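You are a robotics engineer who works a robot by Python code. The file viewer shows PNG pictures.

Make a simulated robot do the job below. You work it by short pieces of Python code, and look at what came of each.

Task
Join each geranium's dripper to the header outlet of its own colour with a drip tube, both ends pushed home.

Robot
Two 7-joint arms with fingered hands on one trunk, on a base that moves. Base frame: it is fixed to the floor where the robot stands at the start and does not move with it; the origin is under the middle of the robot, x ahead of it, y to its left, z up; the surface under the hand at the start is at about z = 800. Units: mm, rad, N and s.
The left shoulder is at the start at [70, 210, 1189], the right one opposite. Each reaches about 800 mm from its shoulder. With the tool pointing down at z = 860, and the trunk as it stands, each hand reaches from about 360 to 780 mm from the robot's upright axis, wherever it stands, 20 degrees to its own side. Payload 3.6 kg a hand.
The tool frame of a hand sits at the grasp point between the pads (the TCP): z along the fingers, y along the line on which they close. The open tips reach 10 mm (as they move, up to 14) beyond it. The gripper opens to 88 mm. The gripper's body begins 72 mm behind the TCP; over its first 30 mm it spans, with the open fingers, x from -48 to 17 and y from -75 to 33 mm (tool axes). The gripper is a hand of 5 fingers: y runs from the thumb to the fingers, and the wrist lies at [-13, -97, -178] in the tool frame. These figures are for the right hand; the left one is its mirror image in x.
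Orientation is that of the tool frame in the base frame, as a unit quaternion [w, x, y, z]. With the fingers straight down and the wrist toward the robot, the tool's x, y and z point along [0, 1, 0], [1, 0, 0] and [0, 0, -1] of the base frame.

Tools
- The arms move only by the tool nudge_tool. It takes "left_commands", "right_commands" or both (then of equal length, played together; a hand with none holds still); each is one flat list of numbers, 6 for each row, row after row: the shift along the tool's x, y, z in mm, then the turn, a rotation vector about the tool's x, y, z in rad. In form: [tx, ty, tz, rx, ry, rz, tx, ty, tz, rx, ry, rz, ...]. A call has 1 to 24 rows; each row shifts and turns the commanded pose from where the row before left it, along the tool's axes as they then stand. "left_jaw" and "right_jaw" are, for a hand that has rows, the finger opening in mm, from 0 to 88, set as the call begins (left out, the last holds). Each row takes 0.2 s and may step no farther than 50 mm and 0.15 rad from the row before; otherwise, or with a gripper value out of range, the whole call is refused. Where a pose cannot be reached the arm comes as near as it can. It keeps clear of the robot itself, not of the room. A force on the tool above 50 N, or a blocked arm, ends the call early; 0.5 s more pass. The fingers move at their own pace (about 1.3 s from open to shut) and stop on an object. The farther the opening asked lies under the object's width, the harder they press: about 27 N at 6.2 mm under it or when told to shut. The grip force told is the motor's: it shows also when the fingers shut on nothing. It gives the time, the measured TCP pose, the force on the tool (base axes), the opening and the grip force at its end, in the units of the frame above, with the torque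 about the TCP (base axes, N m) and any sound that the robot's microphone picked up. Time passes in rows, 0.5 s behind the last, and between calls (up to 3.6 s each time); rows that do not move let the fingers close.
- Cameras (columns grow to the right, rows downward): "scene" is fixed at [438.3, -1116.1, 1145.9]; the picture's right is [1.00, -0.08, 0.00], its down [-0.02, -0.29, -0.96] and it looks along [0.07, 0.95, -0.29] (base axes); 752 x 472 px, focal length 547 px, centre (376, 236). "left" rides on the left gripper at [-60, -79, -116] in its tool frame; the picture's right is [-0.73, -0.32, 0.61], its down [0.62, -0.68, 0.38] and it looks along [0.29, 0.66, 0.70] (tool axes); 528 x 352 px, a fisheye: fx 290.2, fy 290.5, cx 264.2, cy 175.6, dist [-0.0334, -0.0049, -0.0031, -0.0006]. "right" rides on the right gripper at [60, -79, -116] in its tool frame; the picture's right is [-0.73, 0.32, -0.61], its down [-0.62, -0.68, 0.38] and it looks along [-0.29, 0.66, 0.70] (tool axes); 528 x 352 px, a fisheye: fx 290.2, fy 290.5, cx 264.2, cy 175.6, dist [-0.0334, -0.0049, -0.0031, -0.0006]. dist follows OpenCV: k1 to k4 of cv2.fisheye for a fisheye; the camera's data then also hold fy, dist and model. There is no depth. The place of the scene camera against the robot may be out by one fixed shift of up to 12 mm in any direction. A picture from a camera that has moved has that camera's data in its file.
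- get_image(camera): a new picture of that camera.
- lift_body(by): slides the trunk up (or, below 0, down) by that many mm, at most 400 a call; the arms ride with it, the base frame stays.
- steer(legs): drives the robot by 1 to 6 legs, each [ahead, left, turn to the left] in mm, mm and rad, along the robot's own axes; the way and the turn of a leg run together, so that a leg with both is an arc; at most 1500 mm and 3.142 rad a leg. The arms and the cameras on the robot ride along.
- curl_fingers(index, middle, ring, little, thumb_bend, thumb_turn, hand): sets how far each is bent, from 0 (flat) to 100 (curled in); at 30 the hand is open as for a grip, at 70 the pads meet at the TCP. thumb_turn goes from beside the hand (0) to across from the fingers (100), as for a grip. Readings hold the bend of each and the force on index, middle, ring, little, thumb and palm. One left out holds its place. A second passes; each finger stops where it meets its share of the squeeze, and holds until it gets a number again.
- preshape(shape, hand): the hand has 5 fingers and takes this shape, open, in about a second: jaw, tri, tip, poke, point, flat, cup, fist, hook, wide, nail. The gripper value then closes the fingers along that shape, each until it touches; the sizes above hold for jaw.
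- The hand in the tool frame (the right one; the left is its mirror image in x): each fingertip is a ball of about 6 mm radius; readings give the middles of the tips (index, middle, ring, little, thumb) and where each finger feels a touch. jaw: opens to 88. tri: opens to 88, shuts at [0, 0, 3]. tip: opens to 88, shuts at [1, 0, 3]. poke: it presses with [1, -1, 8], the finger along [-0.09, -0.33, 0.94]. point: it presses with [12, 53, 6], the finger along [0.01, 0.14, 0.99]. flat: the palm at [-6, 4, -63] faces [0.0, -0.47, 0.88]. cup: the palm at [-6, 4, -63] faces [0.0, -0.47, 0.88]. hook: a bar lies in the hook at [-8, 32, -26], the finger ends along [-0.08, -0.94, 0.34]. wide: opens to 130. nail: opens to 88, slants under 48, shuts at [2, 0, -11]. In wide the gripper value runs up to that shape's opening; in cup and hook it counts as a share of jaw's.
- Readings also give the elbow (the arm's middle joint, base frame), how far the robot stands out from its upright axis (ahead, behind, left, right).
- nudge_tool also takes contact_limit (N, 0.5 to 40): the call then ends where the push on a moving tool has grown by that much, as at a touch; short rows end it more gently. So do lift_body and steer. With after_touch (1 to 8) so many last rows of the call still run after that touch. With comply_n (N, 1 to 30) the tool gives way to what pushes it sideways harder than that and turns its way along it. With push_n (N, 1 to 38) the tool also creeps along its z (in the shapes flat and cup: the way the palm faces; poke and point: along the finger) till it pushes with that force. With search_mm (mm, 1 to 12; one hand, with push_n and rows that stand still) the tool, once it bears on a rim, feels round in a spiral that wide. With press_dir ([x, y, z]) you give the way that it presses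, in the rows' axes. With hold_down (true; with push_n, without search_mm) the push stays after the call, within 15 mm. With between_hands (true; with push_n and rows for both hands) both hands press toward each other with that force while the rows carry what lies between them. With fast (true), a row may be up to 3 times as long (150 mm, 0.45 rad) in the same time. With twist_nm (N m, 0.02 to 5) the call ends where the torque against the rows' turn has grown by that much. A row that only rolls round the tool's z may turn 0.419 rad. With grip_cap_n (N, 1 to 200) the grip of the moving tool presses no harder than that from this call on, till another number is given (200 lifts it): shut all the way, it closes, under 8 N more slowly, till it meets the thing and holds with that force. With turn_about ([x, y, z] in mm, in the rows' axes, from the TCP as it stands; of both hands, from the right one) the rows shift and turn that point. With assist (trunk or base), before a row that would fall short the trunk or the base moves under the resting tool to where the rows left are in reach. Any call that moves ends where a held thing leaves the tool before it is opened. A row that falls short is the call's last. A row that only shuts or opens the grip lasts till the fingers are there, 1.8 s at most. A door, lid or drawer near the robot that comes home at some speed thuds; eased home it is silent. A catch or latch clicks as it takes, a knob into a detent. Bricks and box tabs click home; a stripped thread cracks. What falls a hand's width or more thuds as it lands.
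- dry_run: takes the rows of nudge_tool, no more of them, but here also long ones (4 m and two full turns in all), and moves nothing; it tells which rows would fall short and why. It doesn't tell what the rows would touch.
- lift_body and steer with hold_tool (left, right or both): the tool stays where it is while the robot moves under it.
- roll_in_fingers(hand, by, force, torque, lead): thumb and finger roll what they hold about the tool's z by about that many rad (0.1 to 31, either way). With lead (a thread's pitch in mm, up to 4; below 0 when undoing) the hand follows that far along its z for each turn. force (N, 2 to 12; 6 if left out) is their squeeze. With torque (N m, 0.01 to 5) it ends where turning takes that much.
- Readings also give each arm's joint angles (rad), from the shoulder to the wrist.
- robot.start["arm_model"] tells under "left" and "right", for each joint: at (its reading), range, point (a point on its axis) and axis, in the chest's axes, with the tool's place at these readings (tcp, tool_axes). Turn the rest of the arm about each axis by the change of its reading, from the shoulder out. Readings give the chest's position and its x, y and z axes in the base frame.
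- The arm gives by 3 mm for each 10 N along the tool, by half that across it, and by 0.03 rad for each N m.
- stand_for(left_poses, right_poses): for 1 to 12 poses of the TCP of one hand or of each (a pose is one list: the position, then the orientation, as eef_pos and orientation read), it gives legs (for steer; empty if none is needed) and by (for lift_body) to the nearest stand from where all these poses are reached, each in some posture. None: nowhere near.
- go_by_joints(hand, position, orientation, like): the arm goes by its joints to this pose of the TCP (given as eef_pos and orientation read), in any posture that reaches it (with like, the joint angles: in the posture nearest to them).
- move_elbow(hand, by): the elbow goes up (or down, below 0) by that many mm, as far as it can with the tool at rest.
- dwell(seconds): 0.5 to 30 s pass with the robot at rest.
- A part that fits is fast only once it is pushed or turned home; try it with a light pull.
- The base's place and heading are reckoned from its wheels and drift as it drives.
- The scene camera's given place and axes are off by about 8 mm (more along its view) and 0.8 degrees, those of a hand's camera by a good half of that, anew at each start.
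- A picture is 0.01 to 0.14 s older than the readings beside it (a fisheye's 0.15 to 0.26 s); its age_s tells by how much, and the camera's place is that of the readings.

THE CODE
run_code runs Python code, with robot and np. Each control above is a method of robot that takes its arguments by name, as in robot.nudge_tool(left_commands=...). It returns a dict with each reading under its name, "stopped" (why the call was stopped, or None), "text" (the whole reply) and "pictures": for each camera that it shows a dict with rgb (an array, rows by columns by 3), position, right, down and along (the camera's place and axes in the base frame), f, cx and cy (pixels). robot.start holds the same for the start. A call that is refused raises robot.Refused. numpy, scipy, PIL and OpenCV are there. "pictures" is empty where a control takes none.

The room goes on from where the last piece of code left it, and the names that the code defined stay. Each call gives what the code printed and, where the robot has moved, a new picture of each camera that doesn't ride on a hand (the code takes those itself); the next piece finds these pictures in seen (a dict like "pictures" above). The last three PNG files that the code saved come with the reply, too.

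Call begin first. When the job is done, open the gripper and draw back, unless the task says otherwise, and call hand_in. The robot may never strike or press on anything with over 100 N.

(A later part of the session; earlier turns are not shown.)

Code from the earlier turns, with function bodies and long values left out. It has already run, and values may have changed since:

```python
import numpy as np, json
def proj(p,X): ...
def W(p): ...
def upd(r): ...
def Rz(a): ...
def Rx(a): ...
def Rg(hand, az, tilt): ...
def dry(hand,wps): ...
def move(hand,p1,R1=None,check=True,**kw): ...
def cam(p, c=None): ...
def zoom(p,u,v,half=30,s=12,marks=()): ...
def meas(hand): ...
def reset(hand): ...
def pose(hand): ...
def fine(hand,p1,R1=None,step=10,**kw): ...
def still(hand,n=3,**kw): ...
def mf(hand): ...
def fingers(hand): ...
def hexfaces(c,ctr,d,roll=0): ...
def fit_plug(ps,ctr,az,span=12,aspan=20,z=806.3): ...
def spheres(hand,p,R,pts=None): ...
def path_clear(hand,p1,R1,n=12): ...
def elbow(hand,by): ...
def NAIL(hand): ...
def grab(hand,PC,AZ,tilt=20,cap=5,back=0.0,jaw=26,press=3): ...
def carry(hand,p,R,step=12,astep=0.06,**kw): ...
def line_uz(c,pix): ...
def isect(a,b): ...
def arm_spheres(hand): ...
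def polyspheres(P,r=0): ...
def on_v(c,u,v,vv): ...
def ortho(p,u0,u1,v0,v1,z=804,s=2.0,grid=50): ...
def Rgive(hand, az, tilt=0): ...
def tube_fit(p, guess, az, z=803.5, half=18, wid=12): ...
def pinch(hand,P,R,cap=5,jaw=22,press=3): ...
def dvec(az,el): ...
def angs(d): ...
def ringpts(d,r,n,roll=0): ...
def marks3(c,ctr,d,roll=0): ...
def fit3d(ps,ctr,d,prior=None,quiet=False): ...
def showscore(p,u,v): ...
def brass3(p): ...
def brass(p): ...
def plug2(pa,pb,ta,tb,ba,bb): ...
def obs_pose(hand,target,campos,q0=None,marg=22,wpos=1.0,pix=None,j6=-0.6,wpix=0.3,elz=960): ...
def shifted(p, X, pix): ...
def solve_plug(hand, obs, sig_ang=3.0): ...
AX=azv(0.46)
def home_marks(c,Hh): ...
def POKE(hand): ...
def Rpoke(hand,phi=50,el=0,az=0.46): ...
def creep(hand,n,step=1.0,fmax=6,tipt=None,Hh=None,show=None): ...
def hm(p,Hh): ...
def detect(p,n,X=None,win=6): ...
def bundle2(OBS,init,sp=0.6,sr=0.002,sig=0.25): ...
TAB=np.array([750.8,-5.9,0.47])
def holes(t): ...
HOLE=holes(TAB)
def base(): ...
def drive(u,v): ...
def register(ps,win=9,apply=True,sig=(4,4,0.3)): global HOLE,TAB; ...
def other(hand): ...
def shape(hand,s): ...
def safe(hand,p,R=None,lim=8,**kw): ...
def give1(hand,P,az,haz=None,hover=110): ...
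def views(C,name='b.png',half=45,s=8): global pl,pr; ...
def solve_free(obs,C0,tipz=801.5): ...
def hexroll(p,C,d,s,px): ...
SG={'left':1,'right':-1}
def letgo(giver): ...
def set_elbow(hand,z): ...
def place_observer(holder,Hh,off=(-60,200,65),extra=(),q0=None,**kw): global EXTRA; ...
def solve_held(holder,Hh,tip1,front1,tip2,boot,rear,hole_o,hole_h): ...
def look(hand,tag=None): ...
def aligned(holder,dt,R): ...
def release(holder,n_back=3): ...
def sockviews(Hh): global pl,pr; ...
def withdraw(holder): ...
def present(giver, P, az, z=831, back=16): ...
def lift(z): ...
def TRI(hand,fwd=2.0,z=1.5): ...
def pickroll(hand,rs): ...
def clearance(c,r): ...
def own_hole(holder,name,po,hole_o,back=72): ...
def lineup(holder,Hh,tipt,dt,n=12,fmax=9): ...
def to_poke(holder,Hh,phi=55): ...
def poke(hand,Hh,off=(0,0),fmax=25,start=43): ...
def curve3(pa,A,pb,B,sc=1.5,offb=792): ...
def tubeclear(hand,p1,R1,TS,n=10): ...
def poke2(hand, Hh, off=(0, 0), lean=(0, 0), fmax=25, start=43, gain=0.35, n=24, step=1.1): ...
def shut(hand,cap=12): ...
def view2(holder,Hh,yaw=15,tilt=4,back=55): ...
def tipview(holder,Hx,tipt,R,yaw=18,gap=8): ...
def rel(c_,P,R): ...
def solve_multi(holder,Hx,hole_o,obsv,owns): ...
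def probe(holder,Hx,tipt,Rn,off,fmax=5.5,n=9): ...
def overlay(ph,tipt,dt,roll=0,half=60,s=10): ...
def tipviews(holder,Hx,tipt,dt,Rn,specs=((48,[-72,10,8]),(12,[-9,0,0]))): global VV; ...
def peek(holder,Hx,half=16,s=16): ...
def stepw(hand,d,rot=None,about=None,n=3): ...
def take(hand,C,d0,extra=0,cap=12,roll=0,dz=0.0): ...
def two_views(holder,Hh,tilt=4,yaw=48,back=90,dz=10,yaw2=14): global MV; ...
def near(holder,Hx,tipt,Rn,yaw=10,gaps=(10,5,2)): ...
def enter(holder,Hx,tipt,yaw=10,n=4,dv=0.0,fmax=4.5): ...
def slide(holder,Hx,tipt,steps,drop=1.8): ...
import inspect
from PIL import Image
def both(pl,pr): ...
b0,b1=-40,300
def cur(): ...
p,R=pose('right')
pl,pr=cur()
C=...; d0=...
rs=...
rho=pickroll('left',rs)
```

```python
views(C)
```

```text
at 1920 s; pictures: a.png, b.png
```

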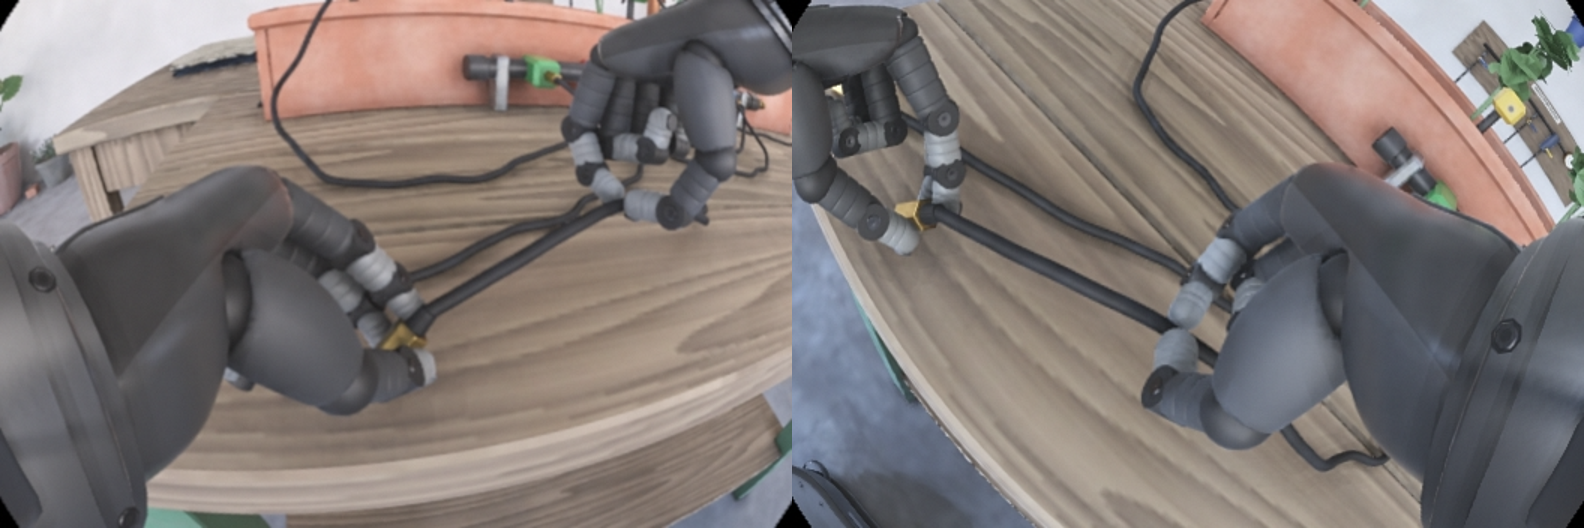

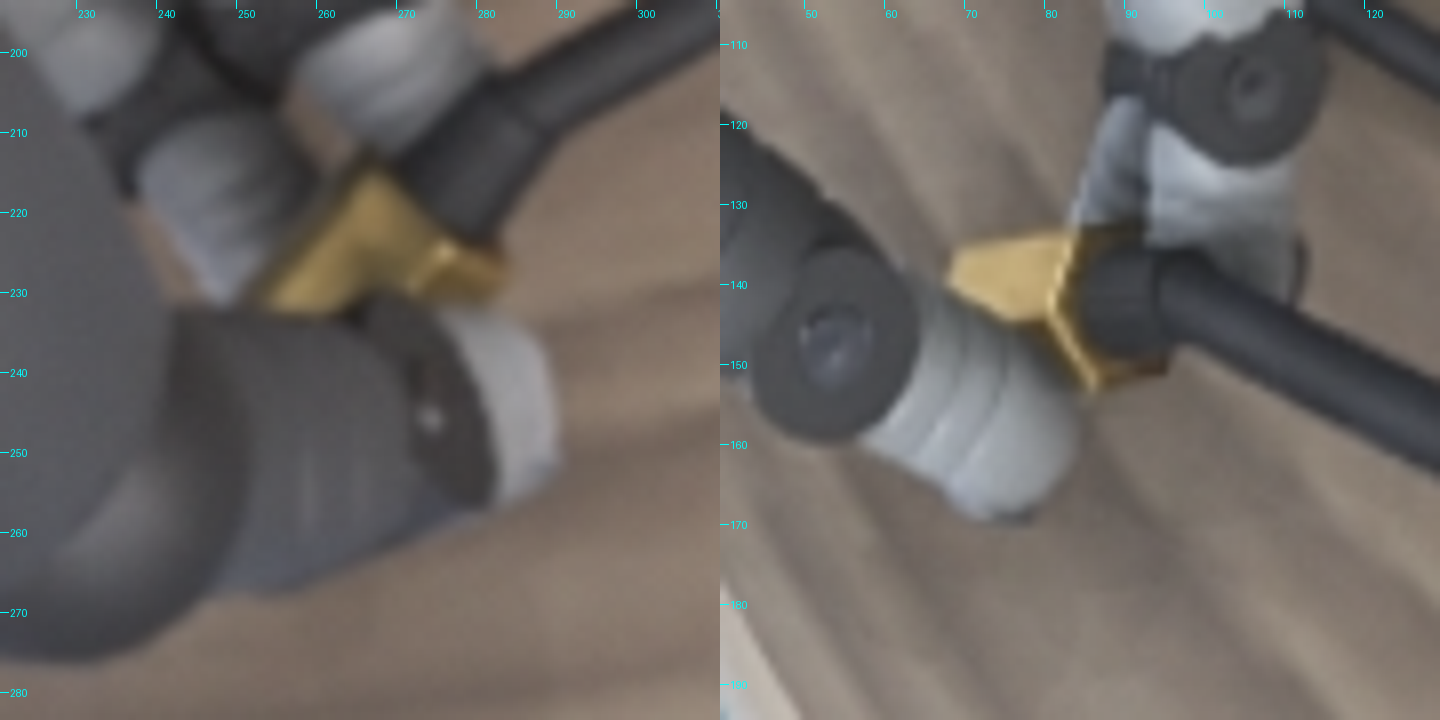

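```python
letgo('right')
move('right',[b0+490,b1-230,980],Rg('right',-45,10)); set_elbow('right',1070)
r=carry('left',[450,350,865],Rg('left',85,-15)); fingers('left') if False else None
print(robot.dwell(seconds=0.5)['left_finger forces'])
r=carry('left',[470,330,915],Rg('left',30,4))
d=robot.dwell(seconds=0.5); print(d['left_finger forces'],d['left_opening'],d['left_fingertips'])
set_elbow('left',1060)
pl,pr=cur(); both(pl,pr)
```

```text
right t 1926.0 p [448.8  69.4 979.7] F [0.2 0.1 0.1] open 36.6 grip 0.0 q [ 2.04  1.19 -2.18  2.12  1.33 -0.71  0.19] stop None
   err 1.4 mm 0.3 deg
elbow [ 155. -170. 1072.] [ 0.72  1.08 -0.61  2.12  1.16 -1.25 -0.02] None
left t 1930.5 p [449.5 349.4 865.4] F [-0.1 -0.4 -0.8] open 4.9 grip 8.6 q [ 1.51  0.65 -1.98  2.02  0.57 -0.92  1.81] stop None
   err 0.8 mm 0.2 deg
  tips [-8.3, 7.7, 3.1] [-0.2, -11.5, 2.8] ff [4.1, 5.8, 0.0, 0.1, 8.9, 0.0] open 4.9 grip 8.6
[4.1, 5.8, 0.0, 0.1, 9.0, 0.0]
left t 1935.7 p [468.7 330.4 914.9] F [ 0.9 -0.  -0.2] open 4.9 grip 8.3 q [ 1.89  0.49 -2.24  1.84  1.34 -0.4   0.44] stop None
   err 1.3 mm 0.1 deg
  tips [-8.3, 7.7, 3.1] [-0.2, -11.5, 2.8] ff [3.8, 5.8, 0.1, 0.0, 9.0, 0.0] open 4.9 grip 8.3
[3.9, 5.8, 0.1, 0.0, 9.0, 0.0] 4.9 [[-8.3, 7.7, 3.1], [7.8, 6.5, 3.2], [21.7, -4.1, -54.7], [30.6, -4.8, -59.0], [-0.2, -11.5, 2.8]]
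elbow [ 270.  665. 1062.] [ 1.09  0.61 -1.22  1.84  1.08 -1.08  0.08] None
at 1938 s; pictures: scene, a.png
```

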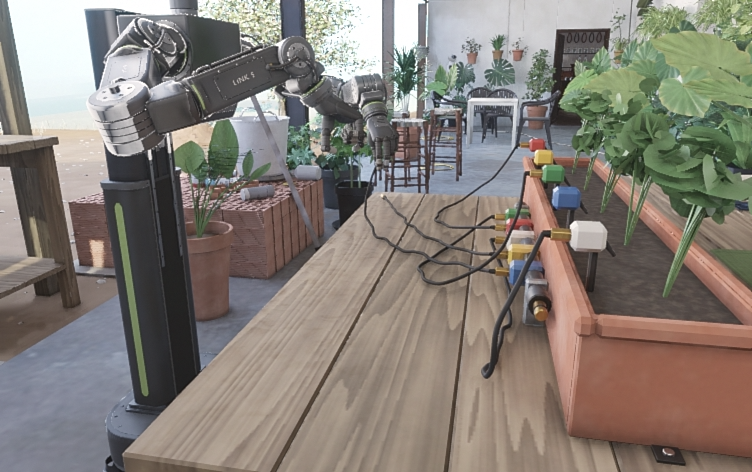

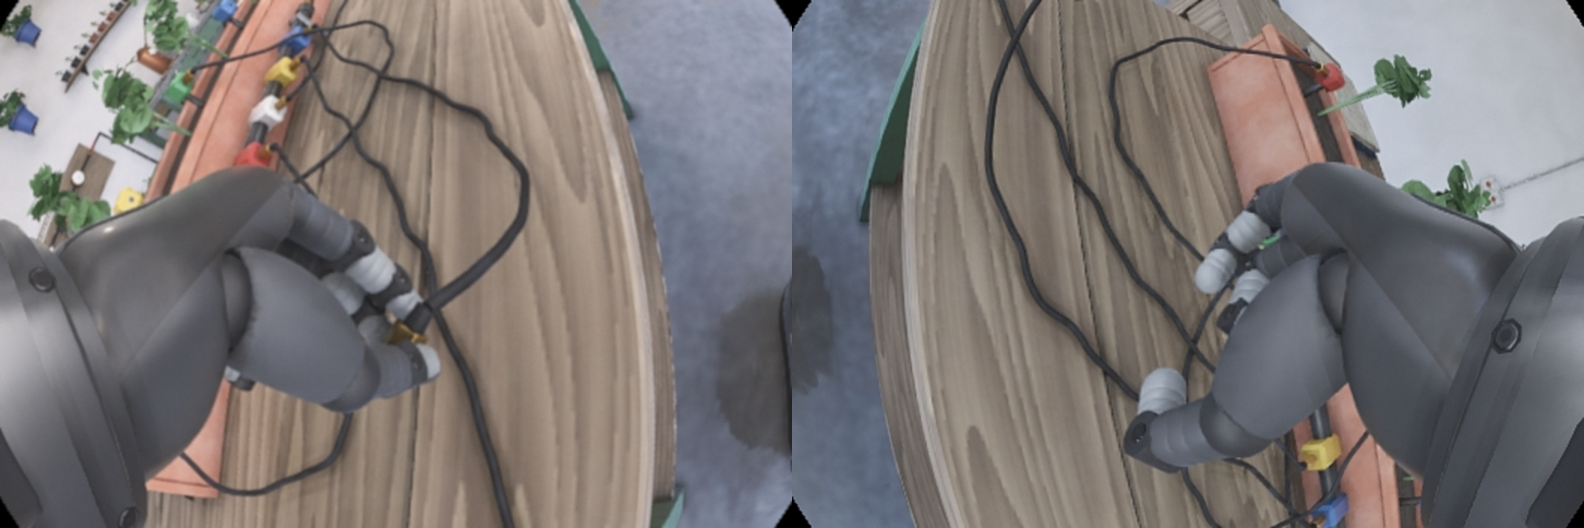

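```python
a=Image.fromarray(pl['rgb'])
im=Image.new('RGB',(1500,750))
im.paste(a.crop((150,0,300,150)).resize((750,750),Image.BICUBIC),(0,0))
im.paste(a.crop((220,175,310,265)).resize((750,750),Image.BICUBIC),(750,0))
im.save('b.png')
```

```text
at 1938 s; pictures: b.png
```

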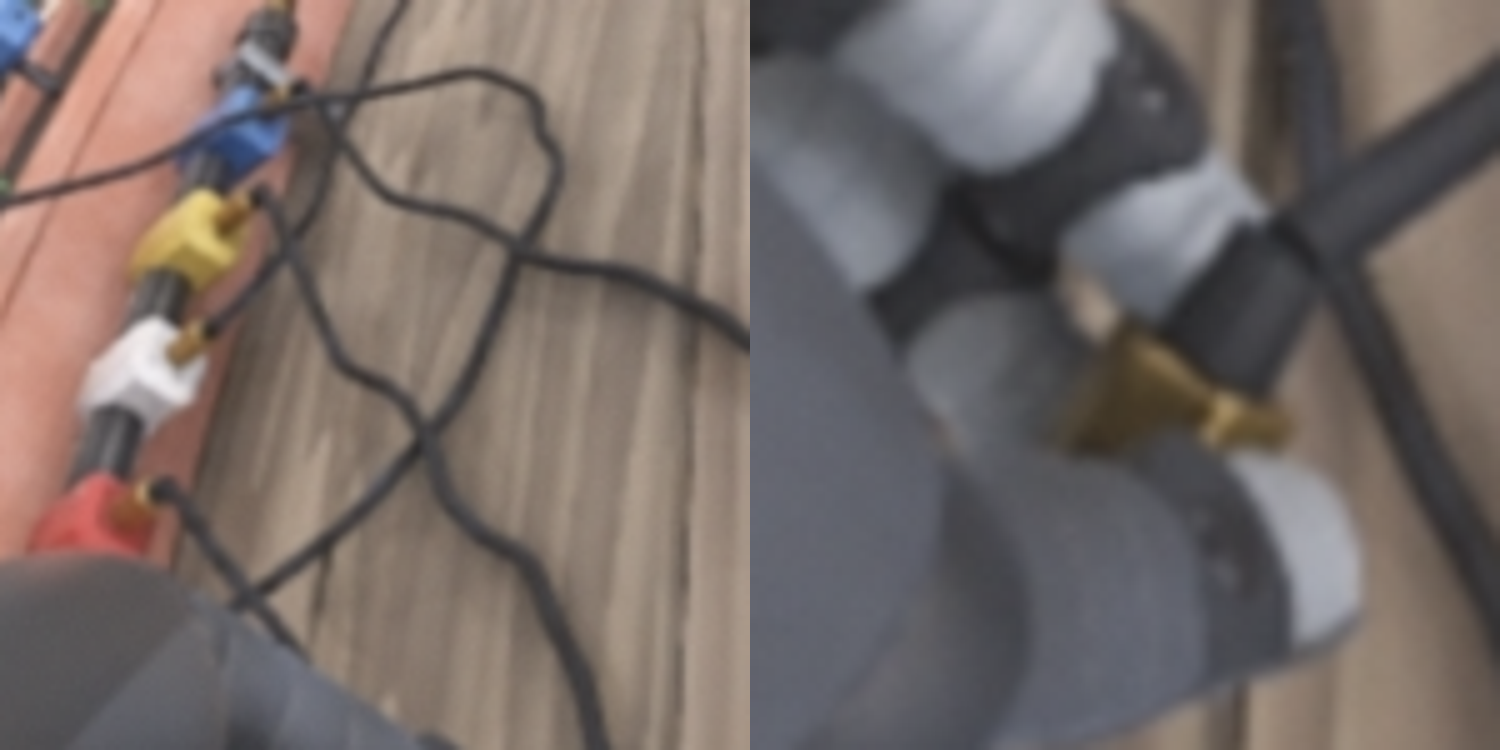

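```python
lift(1240)
drive(-40,0)
d=robot.dwell(seconds=0.5); print(d['left_finger forces'],d['left_opening'],d['left_fingertips'],d['left_mean force'])
drive(-40,-285)
d=robot.dwell(seconds=0.5); print(d['left_finger forces'],d['left_opening'],d['left_fingertips'],d['left_mean force'])
print(pose('left')[0],pose('right')[0])
pl,pr=cur(); both(pl,pr)
```

```text
chest [ -37.  299. 1236.] None
base [-38.9  -1. ] 0.004 None
[5.3, 6.6, 0.0, 0.1, 9.9, 0.0] 4.1 [[-7.1, 8.1, 2.5], [6.2, 7.2, 4.2], [21.7, -4.1, -54.7], [30.6, -4.8, -59.0], [-1.9, -11.0, 3.7]] [0.3, -0.37, -0.2]
base [ -42.2 -285.5] -0.003 None
[5.4, 6.7, 0.0, 0.1, 9.8, 0.0] 4.1 [[-7.1, 8.1, 2.5], [6.2, 7.2, 4.2], [21.7, -4.1, -54.7], [30.6, -4.8, -59.0], [-1.9, -11.0, 3.7]] [0.35, -0.06, -0.16]
[ 469.144 -258.184  977.4  ] [ 446.29  -517.922 1041.2  ]
at 1955 s; pictures: scene, a.png
```

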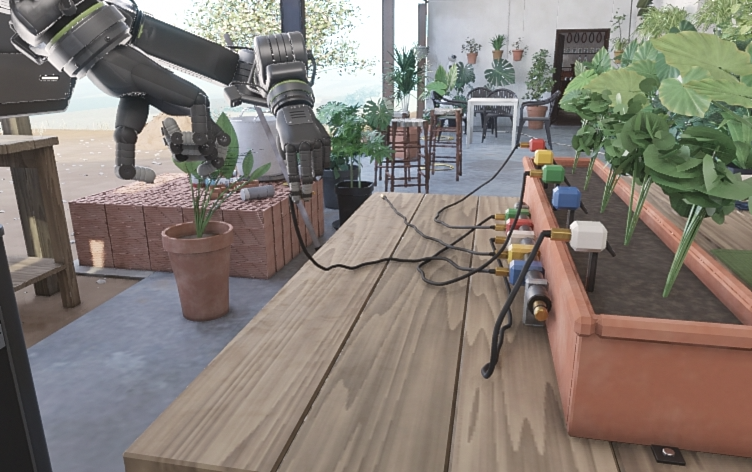

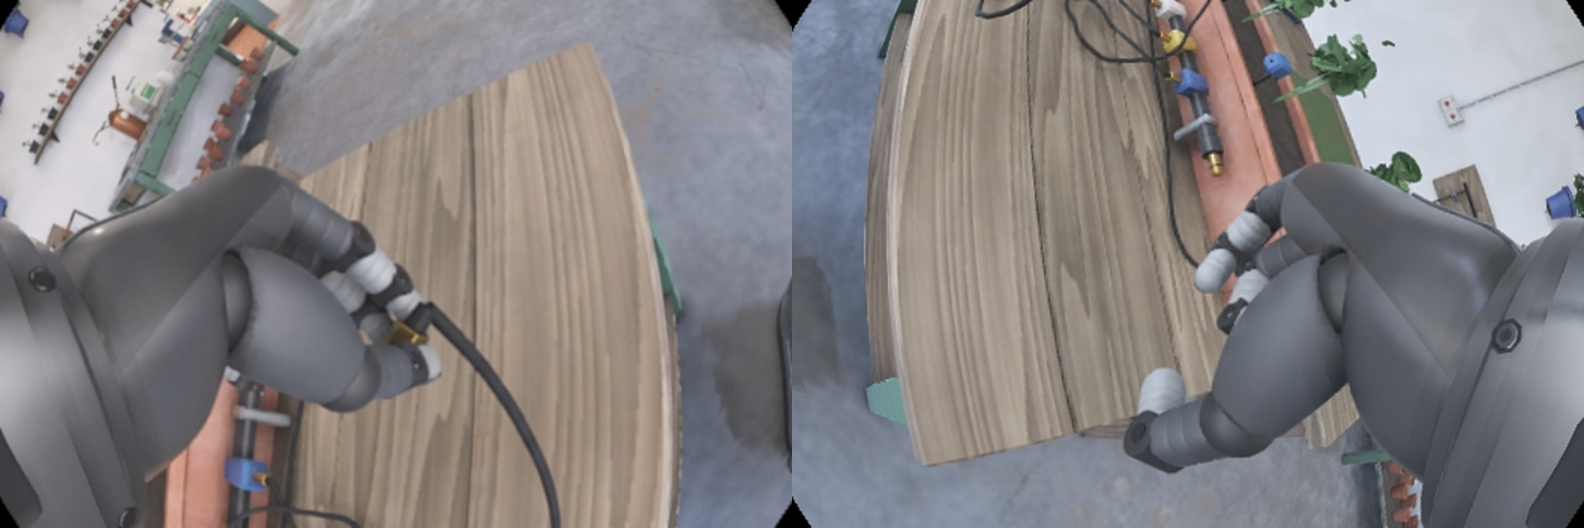

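```python
drive(140,-285)
b0,b1=140,-285
print(pose('left')[0],pose('right')[0])
carry('left',[680,-195,980],Rg('left',10,4))
pl,pr=cur(); both(pl,pr)
register([pl,pr])
print(HOLE['dB'],TAB,AX)
```

```text
base [ 141.1 -280.9] -0.001 None
[ 653.961 -255.898  976.6  ] [ 634.185 -516.21  1041.8  ]
left t 1961.5 p [ 681.4 -195.   979.4] F [ 0.2 -0.5 -0.2] open 4.1 grip 8.5 q [ 1.11  0.68 -1.15  1.63  1.52 -1.12 -0.62] stop None
   err 1.5 mm 0.1 deg
  tips [-7.1, 8.1, 2.5] [-1.9, -11.0, 3.7] ff [5.4, 6.5, 0.0, 0.1, 9.9, 0.0] open 4.1 grip 8.5
register ['dB'] shift [6.29 3.64 0.08] res 0.2
[ 809.977 -192.324  970.   ] [758.567 -12.722   0.45 ] [1.    0.008 0.   ]
at 1961 s; pictures: scene, a.png
```

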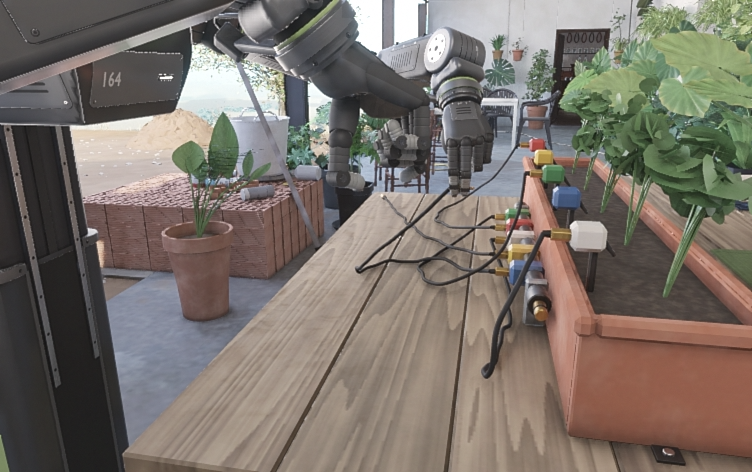

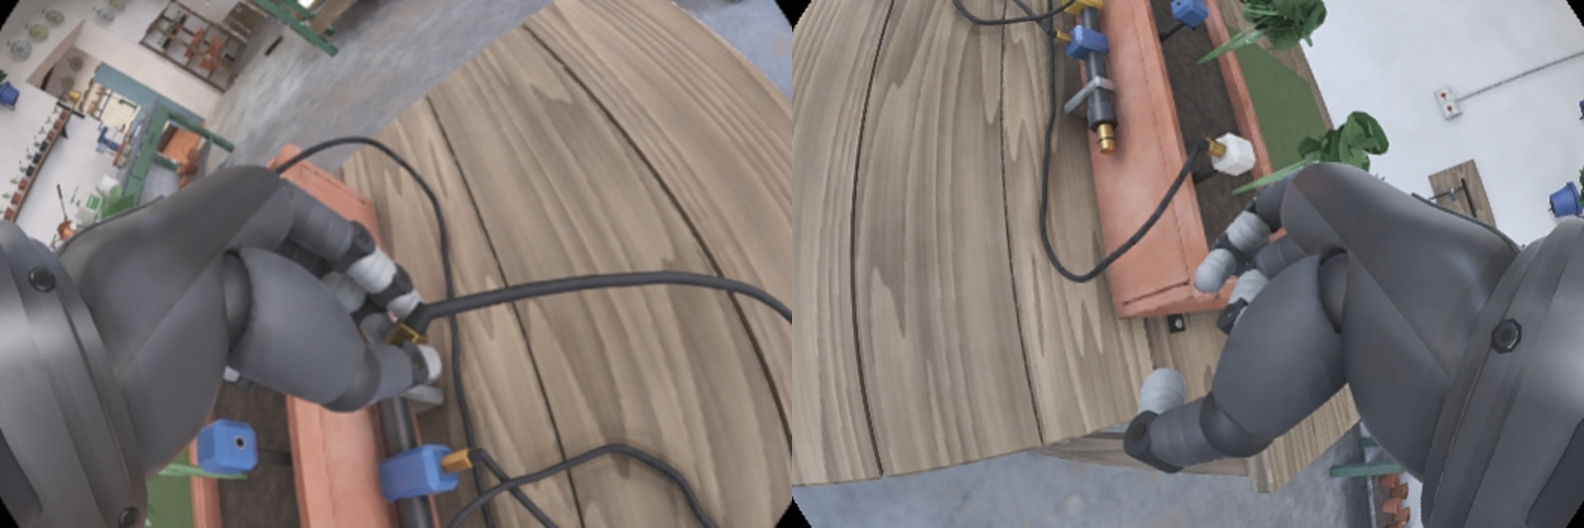

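```python
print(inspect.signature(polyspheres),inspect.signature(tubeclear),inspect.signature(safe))
Hh=HOLE['dB'].copy()
wt=np.array([[790,-373,970],[780,-373,970],[755,-395,955],[735,-425,920],[720,-450,860],[715,-460,810]])
ex=polyspheres(wt)
print(np.array(ex).shape if not isinstance(ex,list) else (len(ex),ex[0]))
p,R=place_observer('left',Hh,off=(-70,200,50),extra=ex,pix=(178,160),q0=[0.91,0.33,-0.77,1.15,1.83,-0.72,-1.83],wpix=0.5)
print(p,R)
```

```text
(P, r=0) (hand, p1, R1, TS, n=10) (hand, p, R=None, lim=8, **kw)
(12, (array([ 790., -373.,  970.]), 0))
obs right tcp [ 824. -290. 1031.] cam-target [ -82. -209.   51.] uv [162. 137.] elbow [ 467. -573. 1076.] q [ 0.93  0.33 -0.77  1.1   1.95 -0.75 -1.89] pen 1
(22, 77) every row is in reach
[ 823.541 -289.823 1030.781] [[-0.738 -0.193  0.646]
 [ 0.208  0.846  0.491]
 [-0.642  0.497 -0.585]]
at 1961 s; pictures: scene
```

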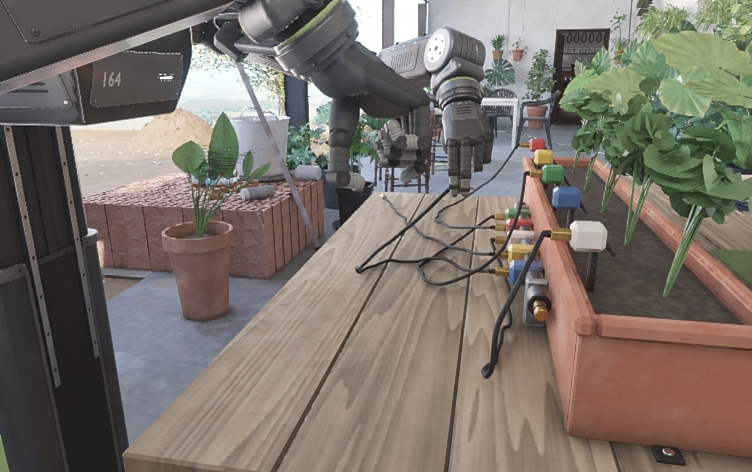

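```python
move('right',p,R)
two_views('left',Hh,back=95,tilt=5)
```

```text
right t 1964.0 p [ 821.5 -289.5 1030.9] F [0.2 0.9 0.9] open 36.6 grip 0.0 q [ 0.87  0.28 -0.62  1.14  1.78 -0.83 -1.83] stop None
   err 2.1 mm 0.2 deg
left t 1972.0 p [ 761.6 -191.8  972.8] F [-0.4 -0.2  0.6] open 4.1 grip 8.5 q [ 1.57  0.34 -1.94  0.84  2.5  -1.16 -1.62] stop None
  tips [-7.1, 8.1, 2.5] [-1.8, -9.9, 3.4] ff [4.9, 6.0, 0.0, 0.0, 9.4, 0.1] open 4.1 grip 8.5
at 1972 s; pictures: scene, b.png, a.png
```

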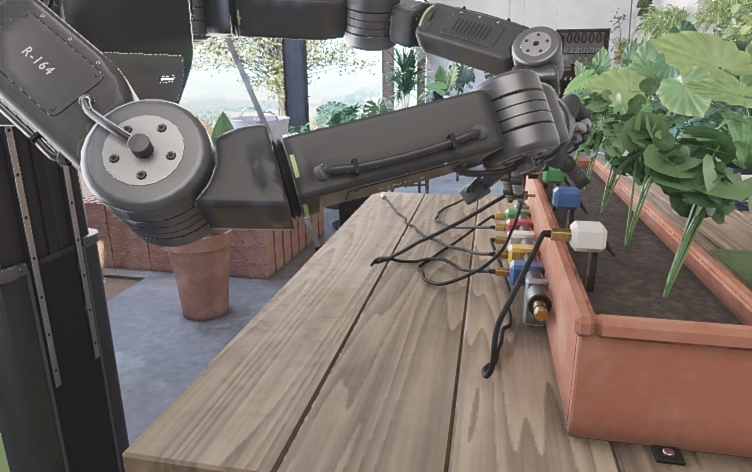

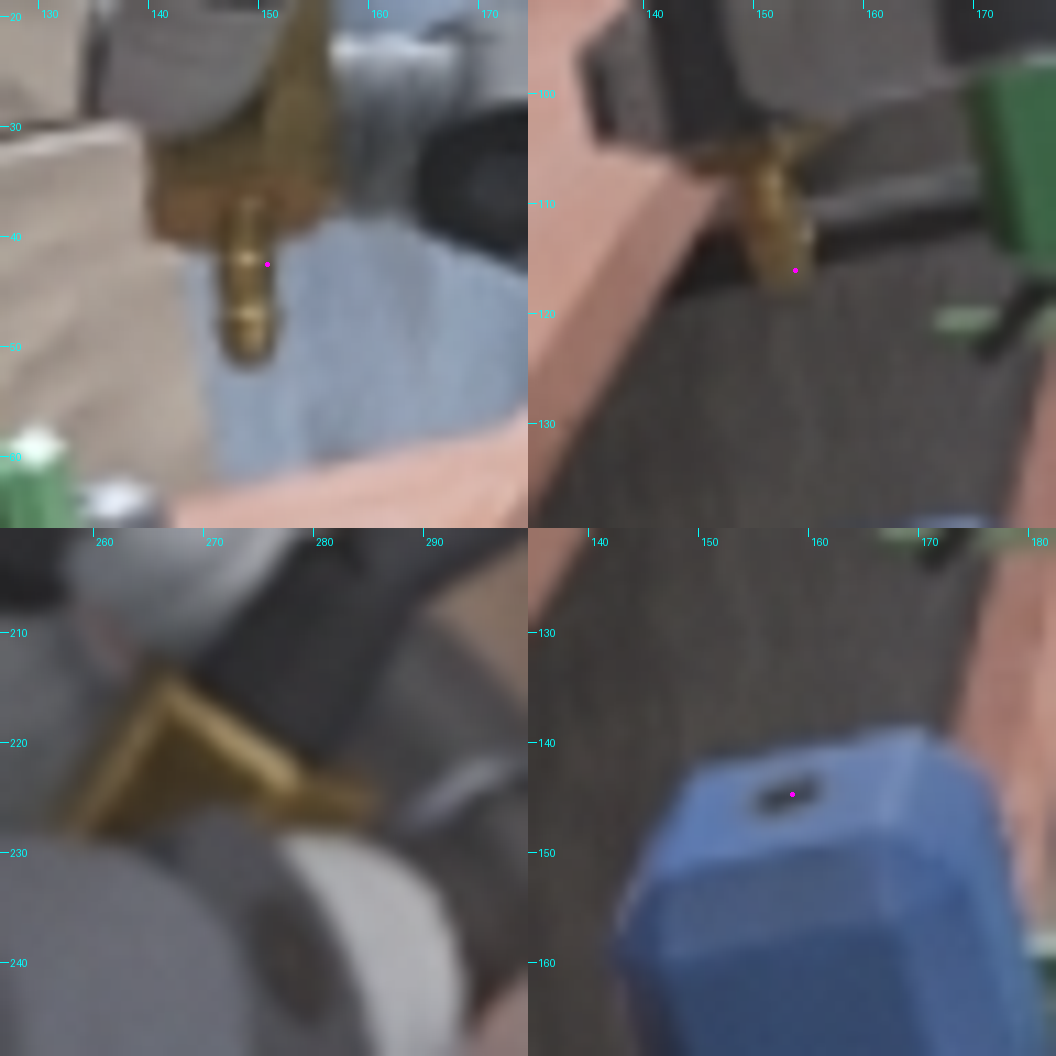

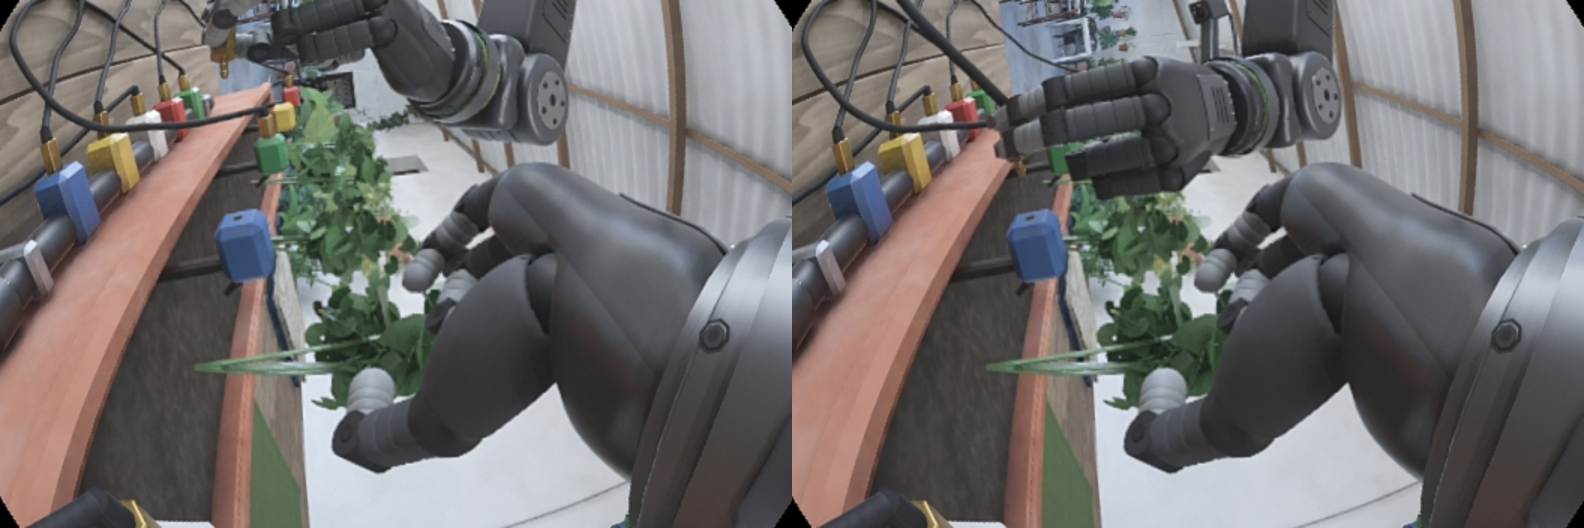

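```python
hole_o=(158.1,145.0)
safe('left',Hh+[-72,0,3],Rg('left',0,5),lim=0)
Hx=own_hole('left','dB',MV[1][0],hole_o)
tipt,dt,co=solve_held('left',Hx,(149.0,50.4),(148.7,37.2),(153.2,117.5),(284.7,204.8),(276.1,218),hole_o,None)
Rn=aligned('left',dt,pose('left')[1])
print(Hx,tipt,dt)
```

```text
left t 1973.3 p [ 737.8 -193.   972.1] F [ 0.1 -0.5  0.2] open 3.8 grip 8.8 q [ 1.64  0.52 -1.97  1.23  2.37 -0.86 -1.24] stop None
   err 1.1 mm 0.4 deg
hole by both [ 0.9 -0.3  0.6] [0.6 0.6]
in tool: C [ 5.  -0.4  1.1] tip [25.  -6.3  3.2] yaw/pitch [-16.4   5.9] res [ 0.4 -0.3 -0.5  0.3  0.3  0.1 -0.   0.1  0.4 -0.1]
observer shift [ 0.8 -0.1  1. ] own shift [0. 0. 0.] meas-est [ 0.4 -0.1 -0. ]
[ 810.834 -192.581  970.624] [25.035 -6.278  3.208] [ 0.954 -0.281  0.099]
at 1974 s; pictures: scene
```

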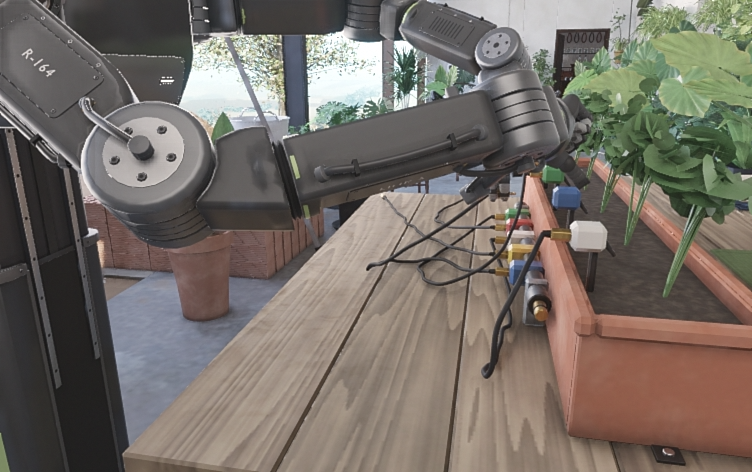

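```python
print(Rn, Rn@dt)
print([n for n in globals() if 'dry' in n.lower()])
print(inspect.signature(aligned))
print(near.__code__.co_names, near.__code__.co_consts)
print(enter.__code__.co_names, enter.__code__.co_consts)
```

```text
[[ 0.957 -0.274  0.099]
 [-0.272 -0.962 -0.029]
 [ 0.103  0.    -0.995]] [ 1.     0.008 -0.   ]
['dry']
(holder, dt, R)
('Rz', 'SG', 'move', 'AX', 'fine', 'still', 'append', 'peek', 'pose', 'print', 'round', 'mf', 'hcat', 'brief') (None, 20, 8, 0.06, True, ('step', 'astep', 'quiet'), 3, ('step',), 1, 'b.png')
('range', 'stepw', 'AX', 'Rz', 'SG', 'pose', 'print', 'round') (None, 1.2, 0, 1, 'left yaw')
at 1974 s; pictures: none, as the robot has not moved
```

```python
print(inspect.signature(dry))
for yw in (0,7):
    Rq=Rz(np.radians(yw))@Rn if abs(Rz(90)[0,0])>0.1 else Rz(yw)@Rn
    pt=Hx+11*AX-Rq@tipt
    print(yw,pt,np.degrees(np.arctan2(Rq[1,0],Rq[0,0])))
    print(dry('left',pt,Rq))
```

```text
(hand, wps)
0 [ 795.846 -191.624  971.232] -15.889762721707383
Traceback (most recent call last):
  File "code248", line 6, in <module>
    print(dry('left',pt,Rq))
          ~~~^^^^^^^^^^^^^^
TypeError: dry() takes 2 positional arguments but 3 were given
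at 1974 s; pictures: none, as the robot has not moved
```

```python
print(Rz(7), SG)
for yw in (0,7):
    Rq=Rz(yw)@Rn
    pt=Hx+11*AX-Rq@tipt
    print(yw,pt,np.degrees(np.arctan2(Rq[1,0],Rq[0,0])))
    print(dry('left',[(pt-30*AX,Rq),(pt,Rq)]))
```

```text
[[ 0.993 -0.122  0.   ]
 [ 0.122  0.993  0.   ]
 [ 0.     0.     1.   ]] {'left': 1, 'right': -1}
0 [ 795.846 -191.624  971.232] -15.889762721707383
left hand would fall short: row 2 (row 2: joint 6 at its end (1 is at the shoulder); short by 5.0 mm and 0.0 rad; the last pose is in reach with the trunk moved by -50.0 mm; with assist the robot looks for a place from which the rows are in reach)
left fingertips at the last pose, as now bent (base frame): [[702.0, -407.0, 968.0], [716.0, -414.0, 969.0], [728.0, -409.0, 1029.0], [736.0, -413.0, 1034.0], [717.0, -395.0, 969.0]]
7 [ 795.934 -194.797  971.232] -8.889762721707383
every row is in reach
left fingertips at the last pose, as now bent (base frame): [[702.0, -411.0, 968.0], [717.0, -417.0, 969.0], [727.0, -410.0, 1029.0], [736.0, -413.0, 1034.0], [715.0, -397.0, 969.0]]
at 1974 s; pictures: scene
```

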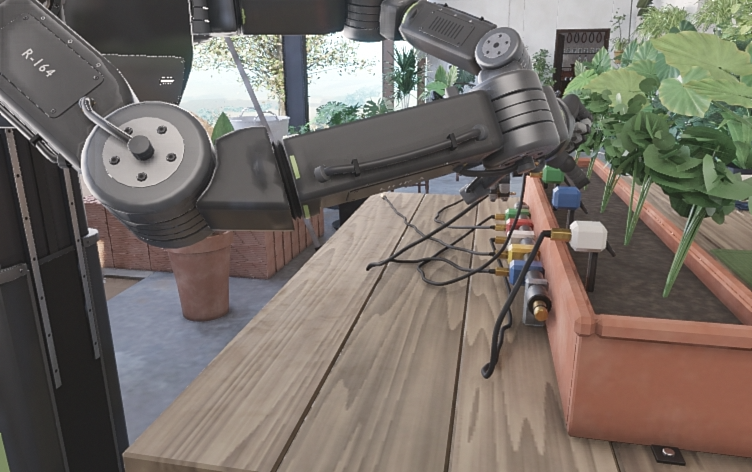

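```python
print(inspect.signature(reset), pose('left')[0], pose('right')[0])
r=robot.lift_body(by=-45,hold_tool='both')
print(r['stopped'], r['chest position'], r['left_elbow'], r['right_elbow'], r['left_joint angles'], r['right_joint angles'])
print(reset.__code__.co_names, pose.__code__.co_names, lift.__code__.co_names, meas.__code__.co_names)
```

```text
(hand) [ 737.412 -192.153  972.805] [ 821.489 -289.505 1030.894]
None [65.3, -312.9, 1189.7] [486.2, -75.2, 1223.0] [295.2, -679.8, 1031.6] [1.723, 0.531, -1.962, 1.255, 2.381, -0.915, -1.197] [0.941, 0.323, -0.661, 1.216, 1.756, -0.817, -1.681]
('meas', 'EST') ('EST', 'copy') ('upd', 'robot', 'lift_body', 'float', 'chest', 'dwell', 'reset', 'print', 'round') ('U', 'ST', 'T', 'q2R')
at 1976 s; pictures: scene
```

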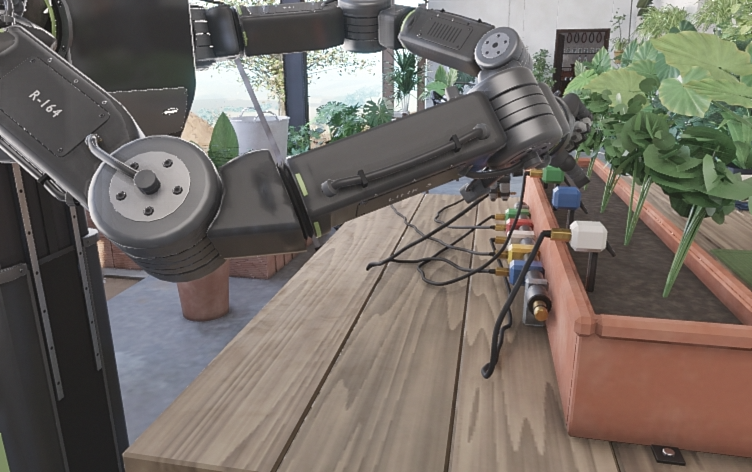

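```python
upd(robot.dwell(seconds=0.5))
print(meas('left')[0],pose('left')[0],meas('right')[0],pose('right')[0])
reset('left'); reset('right')
for yw in (0,):
    Rq=Rz(yw)@Rn
    pt=Hx+11*AX-Rq@tipt
    dry('left',[(pt-30*AX,Rq),(pt,Rq)])
pl,pr=cur()
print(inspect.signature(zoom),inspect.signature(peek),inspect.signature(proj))
print(proj(pr,Hx),proj(pl,Hx))
def tile(p,c,half=24,s=11,marks=()):
    from PIL import ImageDraw
    x0,y0=int(round(c[0]))-half,int(round(c[1]))-half
    a=Image.fromarray(p['rgb']).crop((x0,y0,x0+2*half,y0+2*half)).resize((2*half*s,2*half*s),Image.BICUBIC)
    dr=ImageDraw.Draw(a)
    for x in range((x0//10+1)*10,x0+2*half,10):
        X=(x-x0+0.5)*s; dr.line([(X,0),(X,8)],fill='cyan'); dr.text((X+2,8),str(x),fill='cyan')
    for y in range((y0//10+1)*10,y0+2*half,10):
        Y=(y-y0+0.5)*s; dr.line([(0,Y),(8,Y)],fill='cyan'); dr.text((9,Y),str(y),fill='cyan')
    for m in marks:
        X,Y=(m[0]-x0+0.5)*s,(m[1]-y0+0.5)*s; dr.ellipse([X-2,Y-2,X+2,Y+2],fill='magenta')
    return a
u1=np.ravel(proj(pr,Hx))[:2]; u2=np.ravel(proj(pl,Hx))[:2]
im=Image.new('RGB',(1056,528)); im.paste(tile(pr,u1,marks=[u1]),(0,0)); im.paste(tile(pl,u2,marks=[u2]),(528,0)); im.save('b.png')
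```

```text
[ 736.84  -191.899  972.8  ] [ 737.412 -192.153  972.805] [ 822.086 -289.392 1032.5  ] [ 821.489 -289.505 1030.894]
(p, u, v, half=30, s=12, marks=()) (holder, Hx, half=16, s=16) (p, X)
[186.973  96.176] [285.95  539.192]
at 1976 s; pictures: scene, b.png
```

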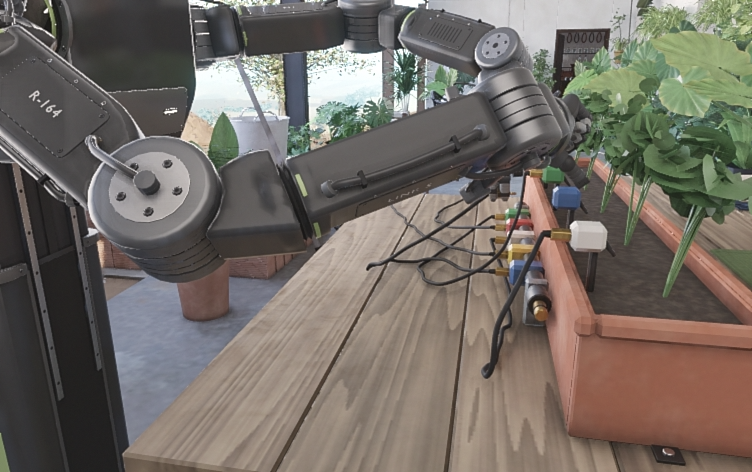

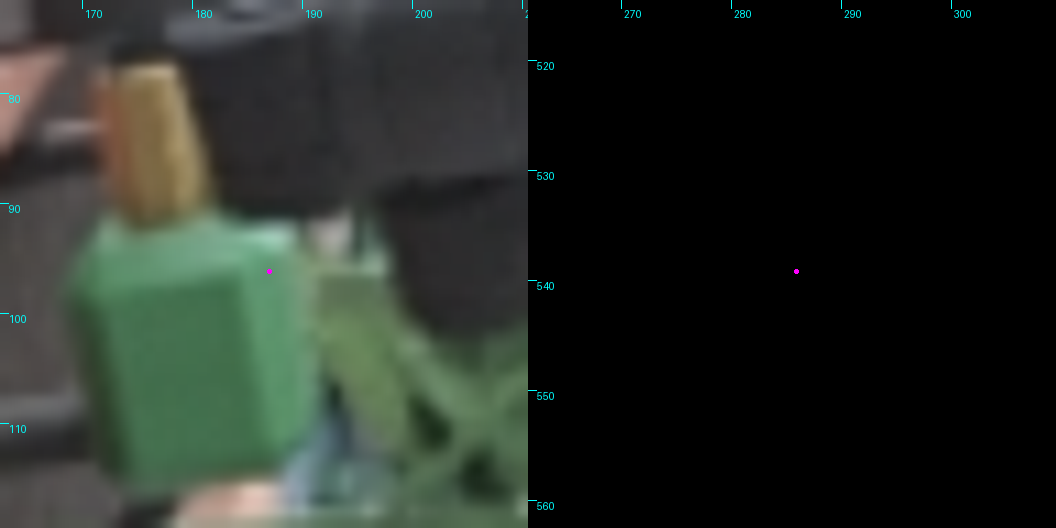

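```python
u1=np.ravel(proj(pr,W(Hx)))[:2]; u2=np.ravel(proj(pl,W(Hx)))[:2]; print(u1,u2)
im=Image.new('RGB',(1056,528)); im.paste(tile(pr,u1,marks=[u1]),(0,0)); im.paste(tile(pl,u2,marks=[u2]),(528,0)); im.save('b.png')
Rq=Rn; pt=Hx+11*AX-Rq@tipt
print(dry('left',[(pt-30*AX,Rq),(pt,Rq)]))
```

```text
[163.31  149.695] [196.256 291.785]
every row is in reach
left fingertips at the last pose, as now bent (base frame): [[703.0, -407.0, 968.0], [717.0, -414.0, 969.0], [728.0, -409.0, 1029.0], [736.0, -413.0, 1034.0], [717.0, -395.0, 969.0]]
at 1976 s; pictures: scene, b.png
```

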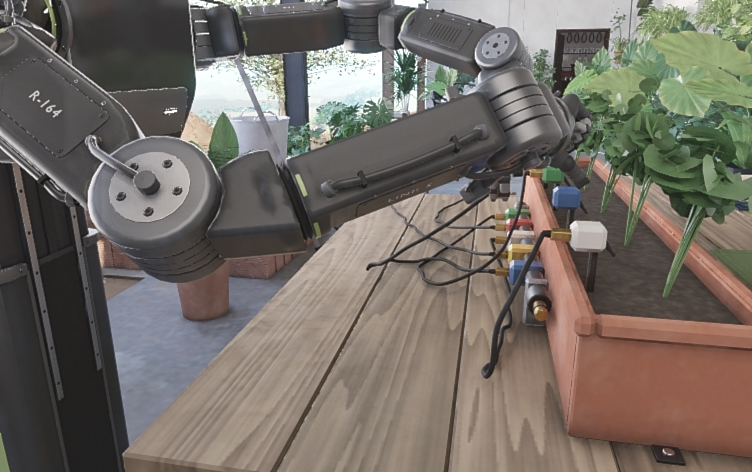

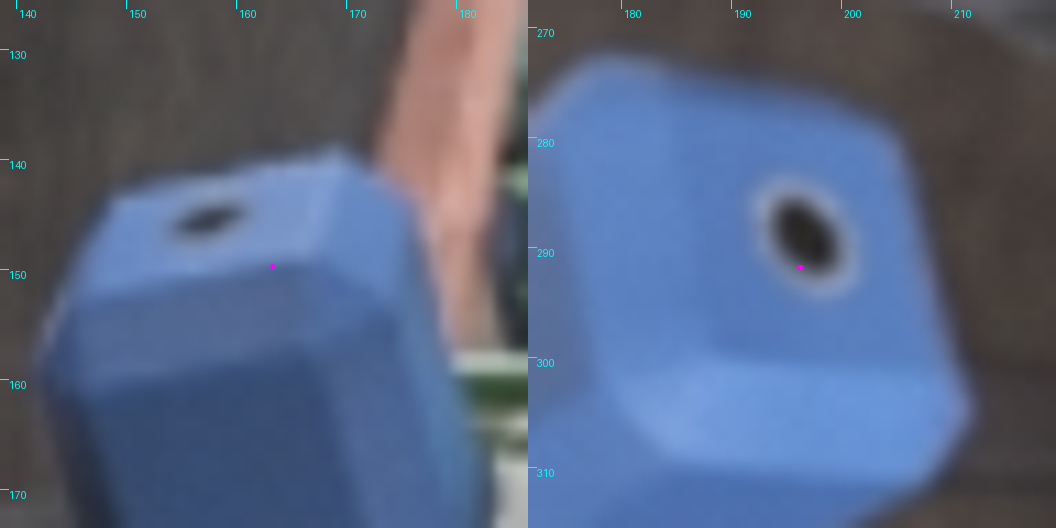

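```python
print(proj(cam(pr),Hx),proj(cam(pl),Hx))
hole_o=(157.5,145.7)
Hx2=own_hole('left','dB',pr,hole_o)
print(Hx,Hx2)
Hx=(Hx+Hx2)/2
near('left',Hx,tipt,Rn,yaw=7)
```

```text
[158.092 147.26 ] [195.66  289.264]
hole by both [-0.2 -0.3  1. ] [0.3 0.3]
[ 810.834 -192.581  970.624] [ 809.79  -192.636  970.988]
[-9.8  0.   0.2] [-0.3  0.2 -0. ]
[-5.3 -0.1 -0.2] [ 0.1 -0.2  0.1]
[-6.6 -0.1 -0.2] [-0.4 -0.2 -0.3]
left t 1985.6 p [ 778.  -188.6  971. ] F [-0.6 -0.1 -0.1] open 3.9 grip 8.4 q [ 1.68  0.17 -2.23  0.55  2.85 -1.38 -1.88] stop None
at 1986 s; pictures: scene, b.png
```

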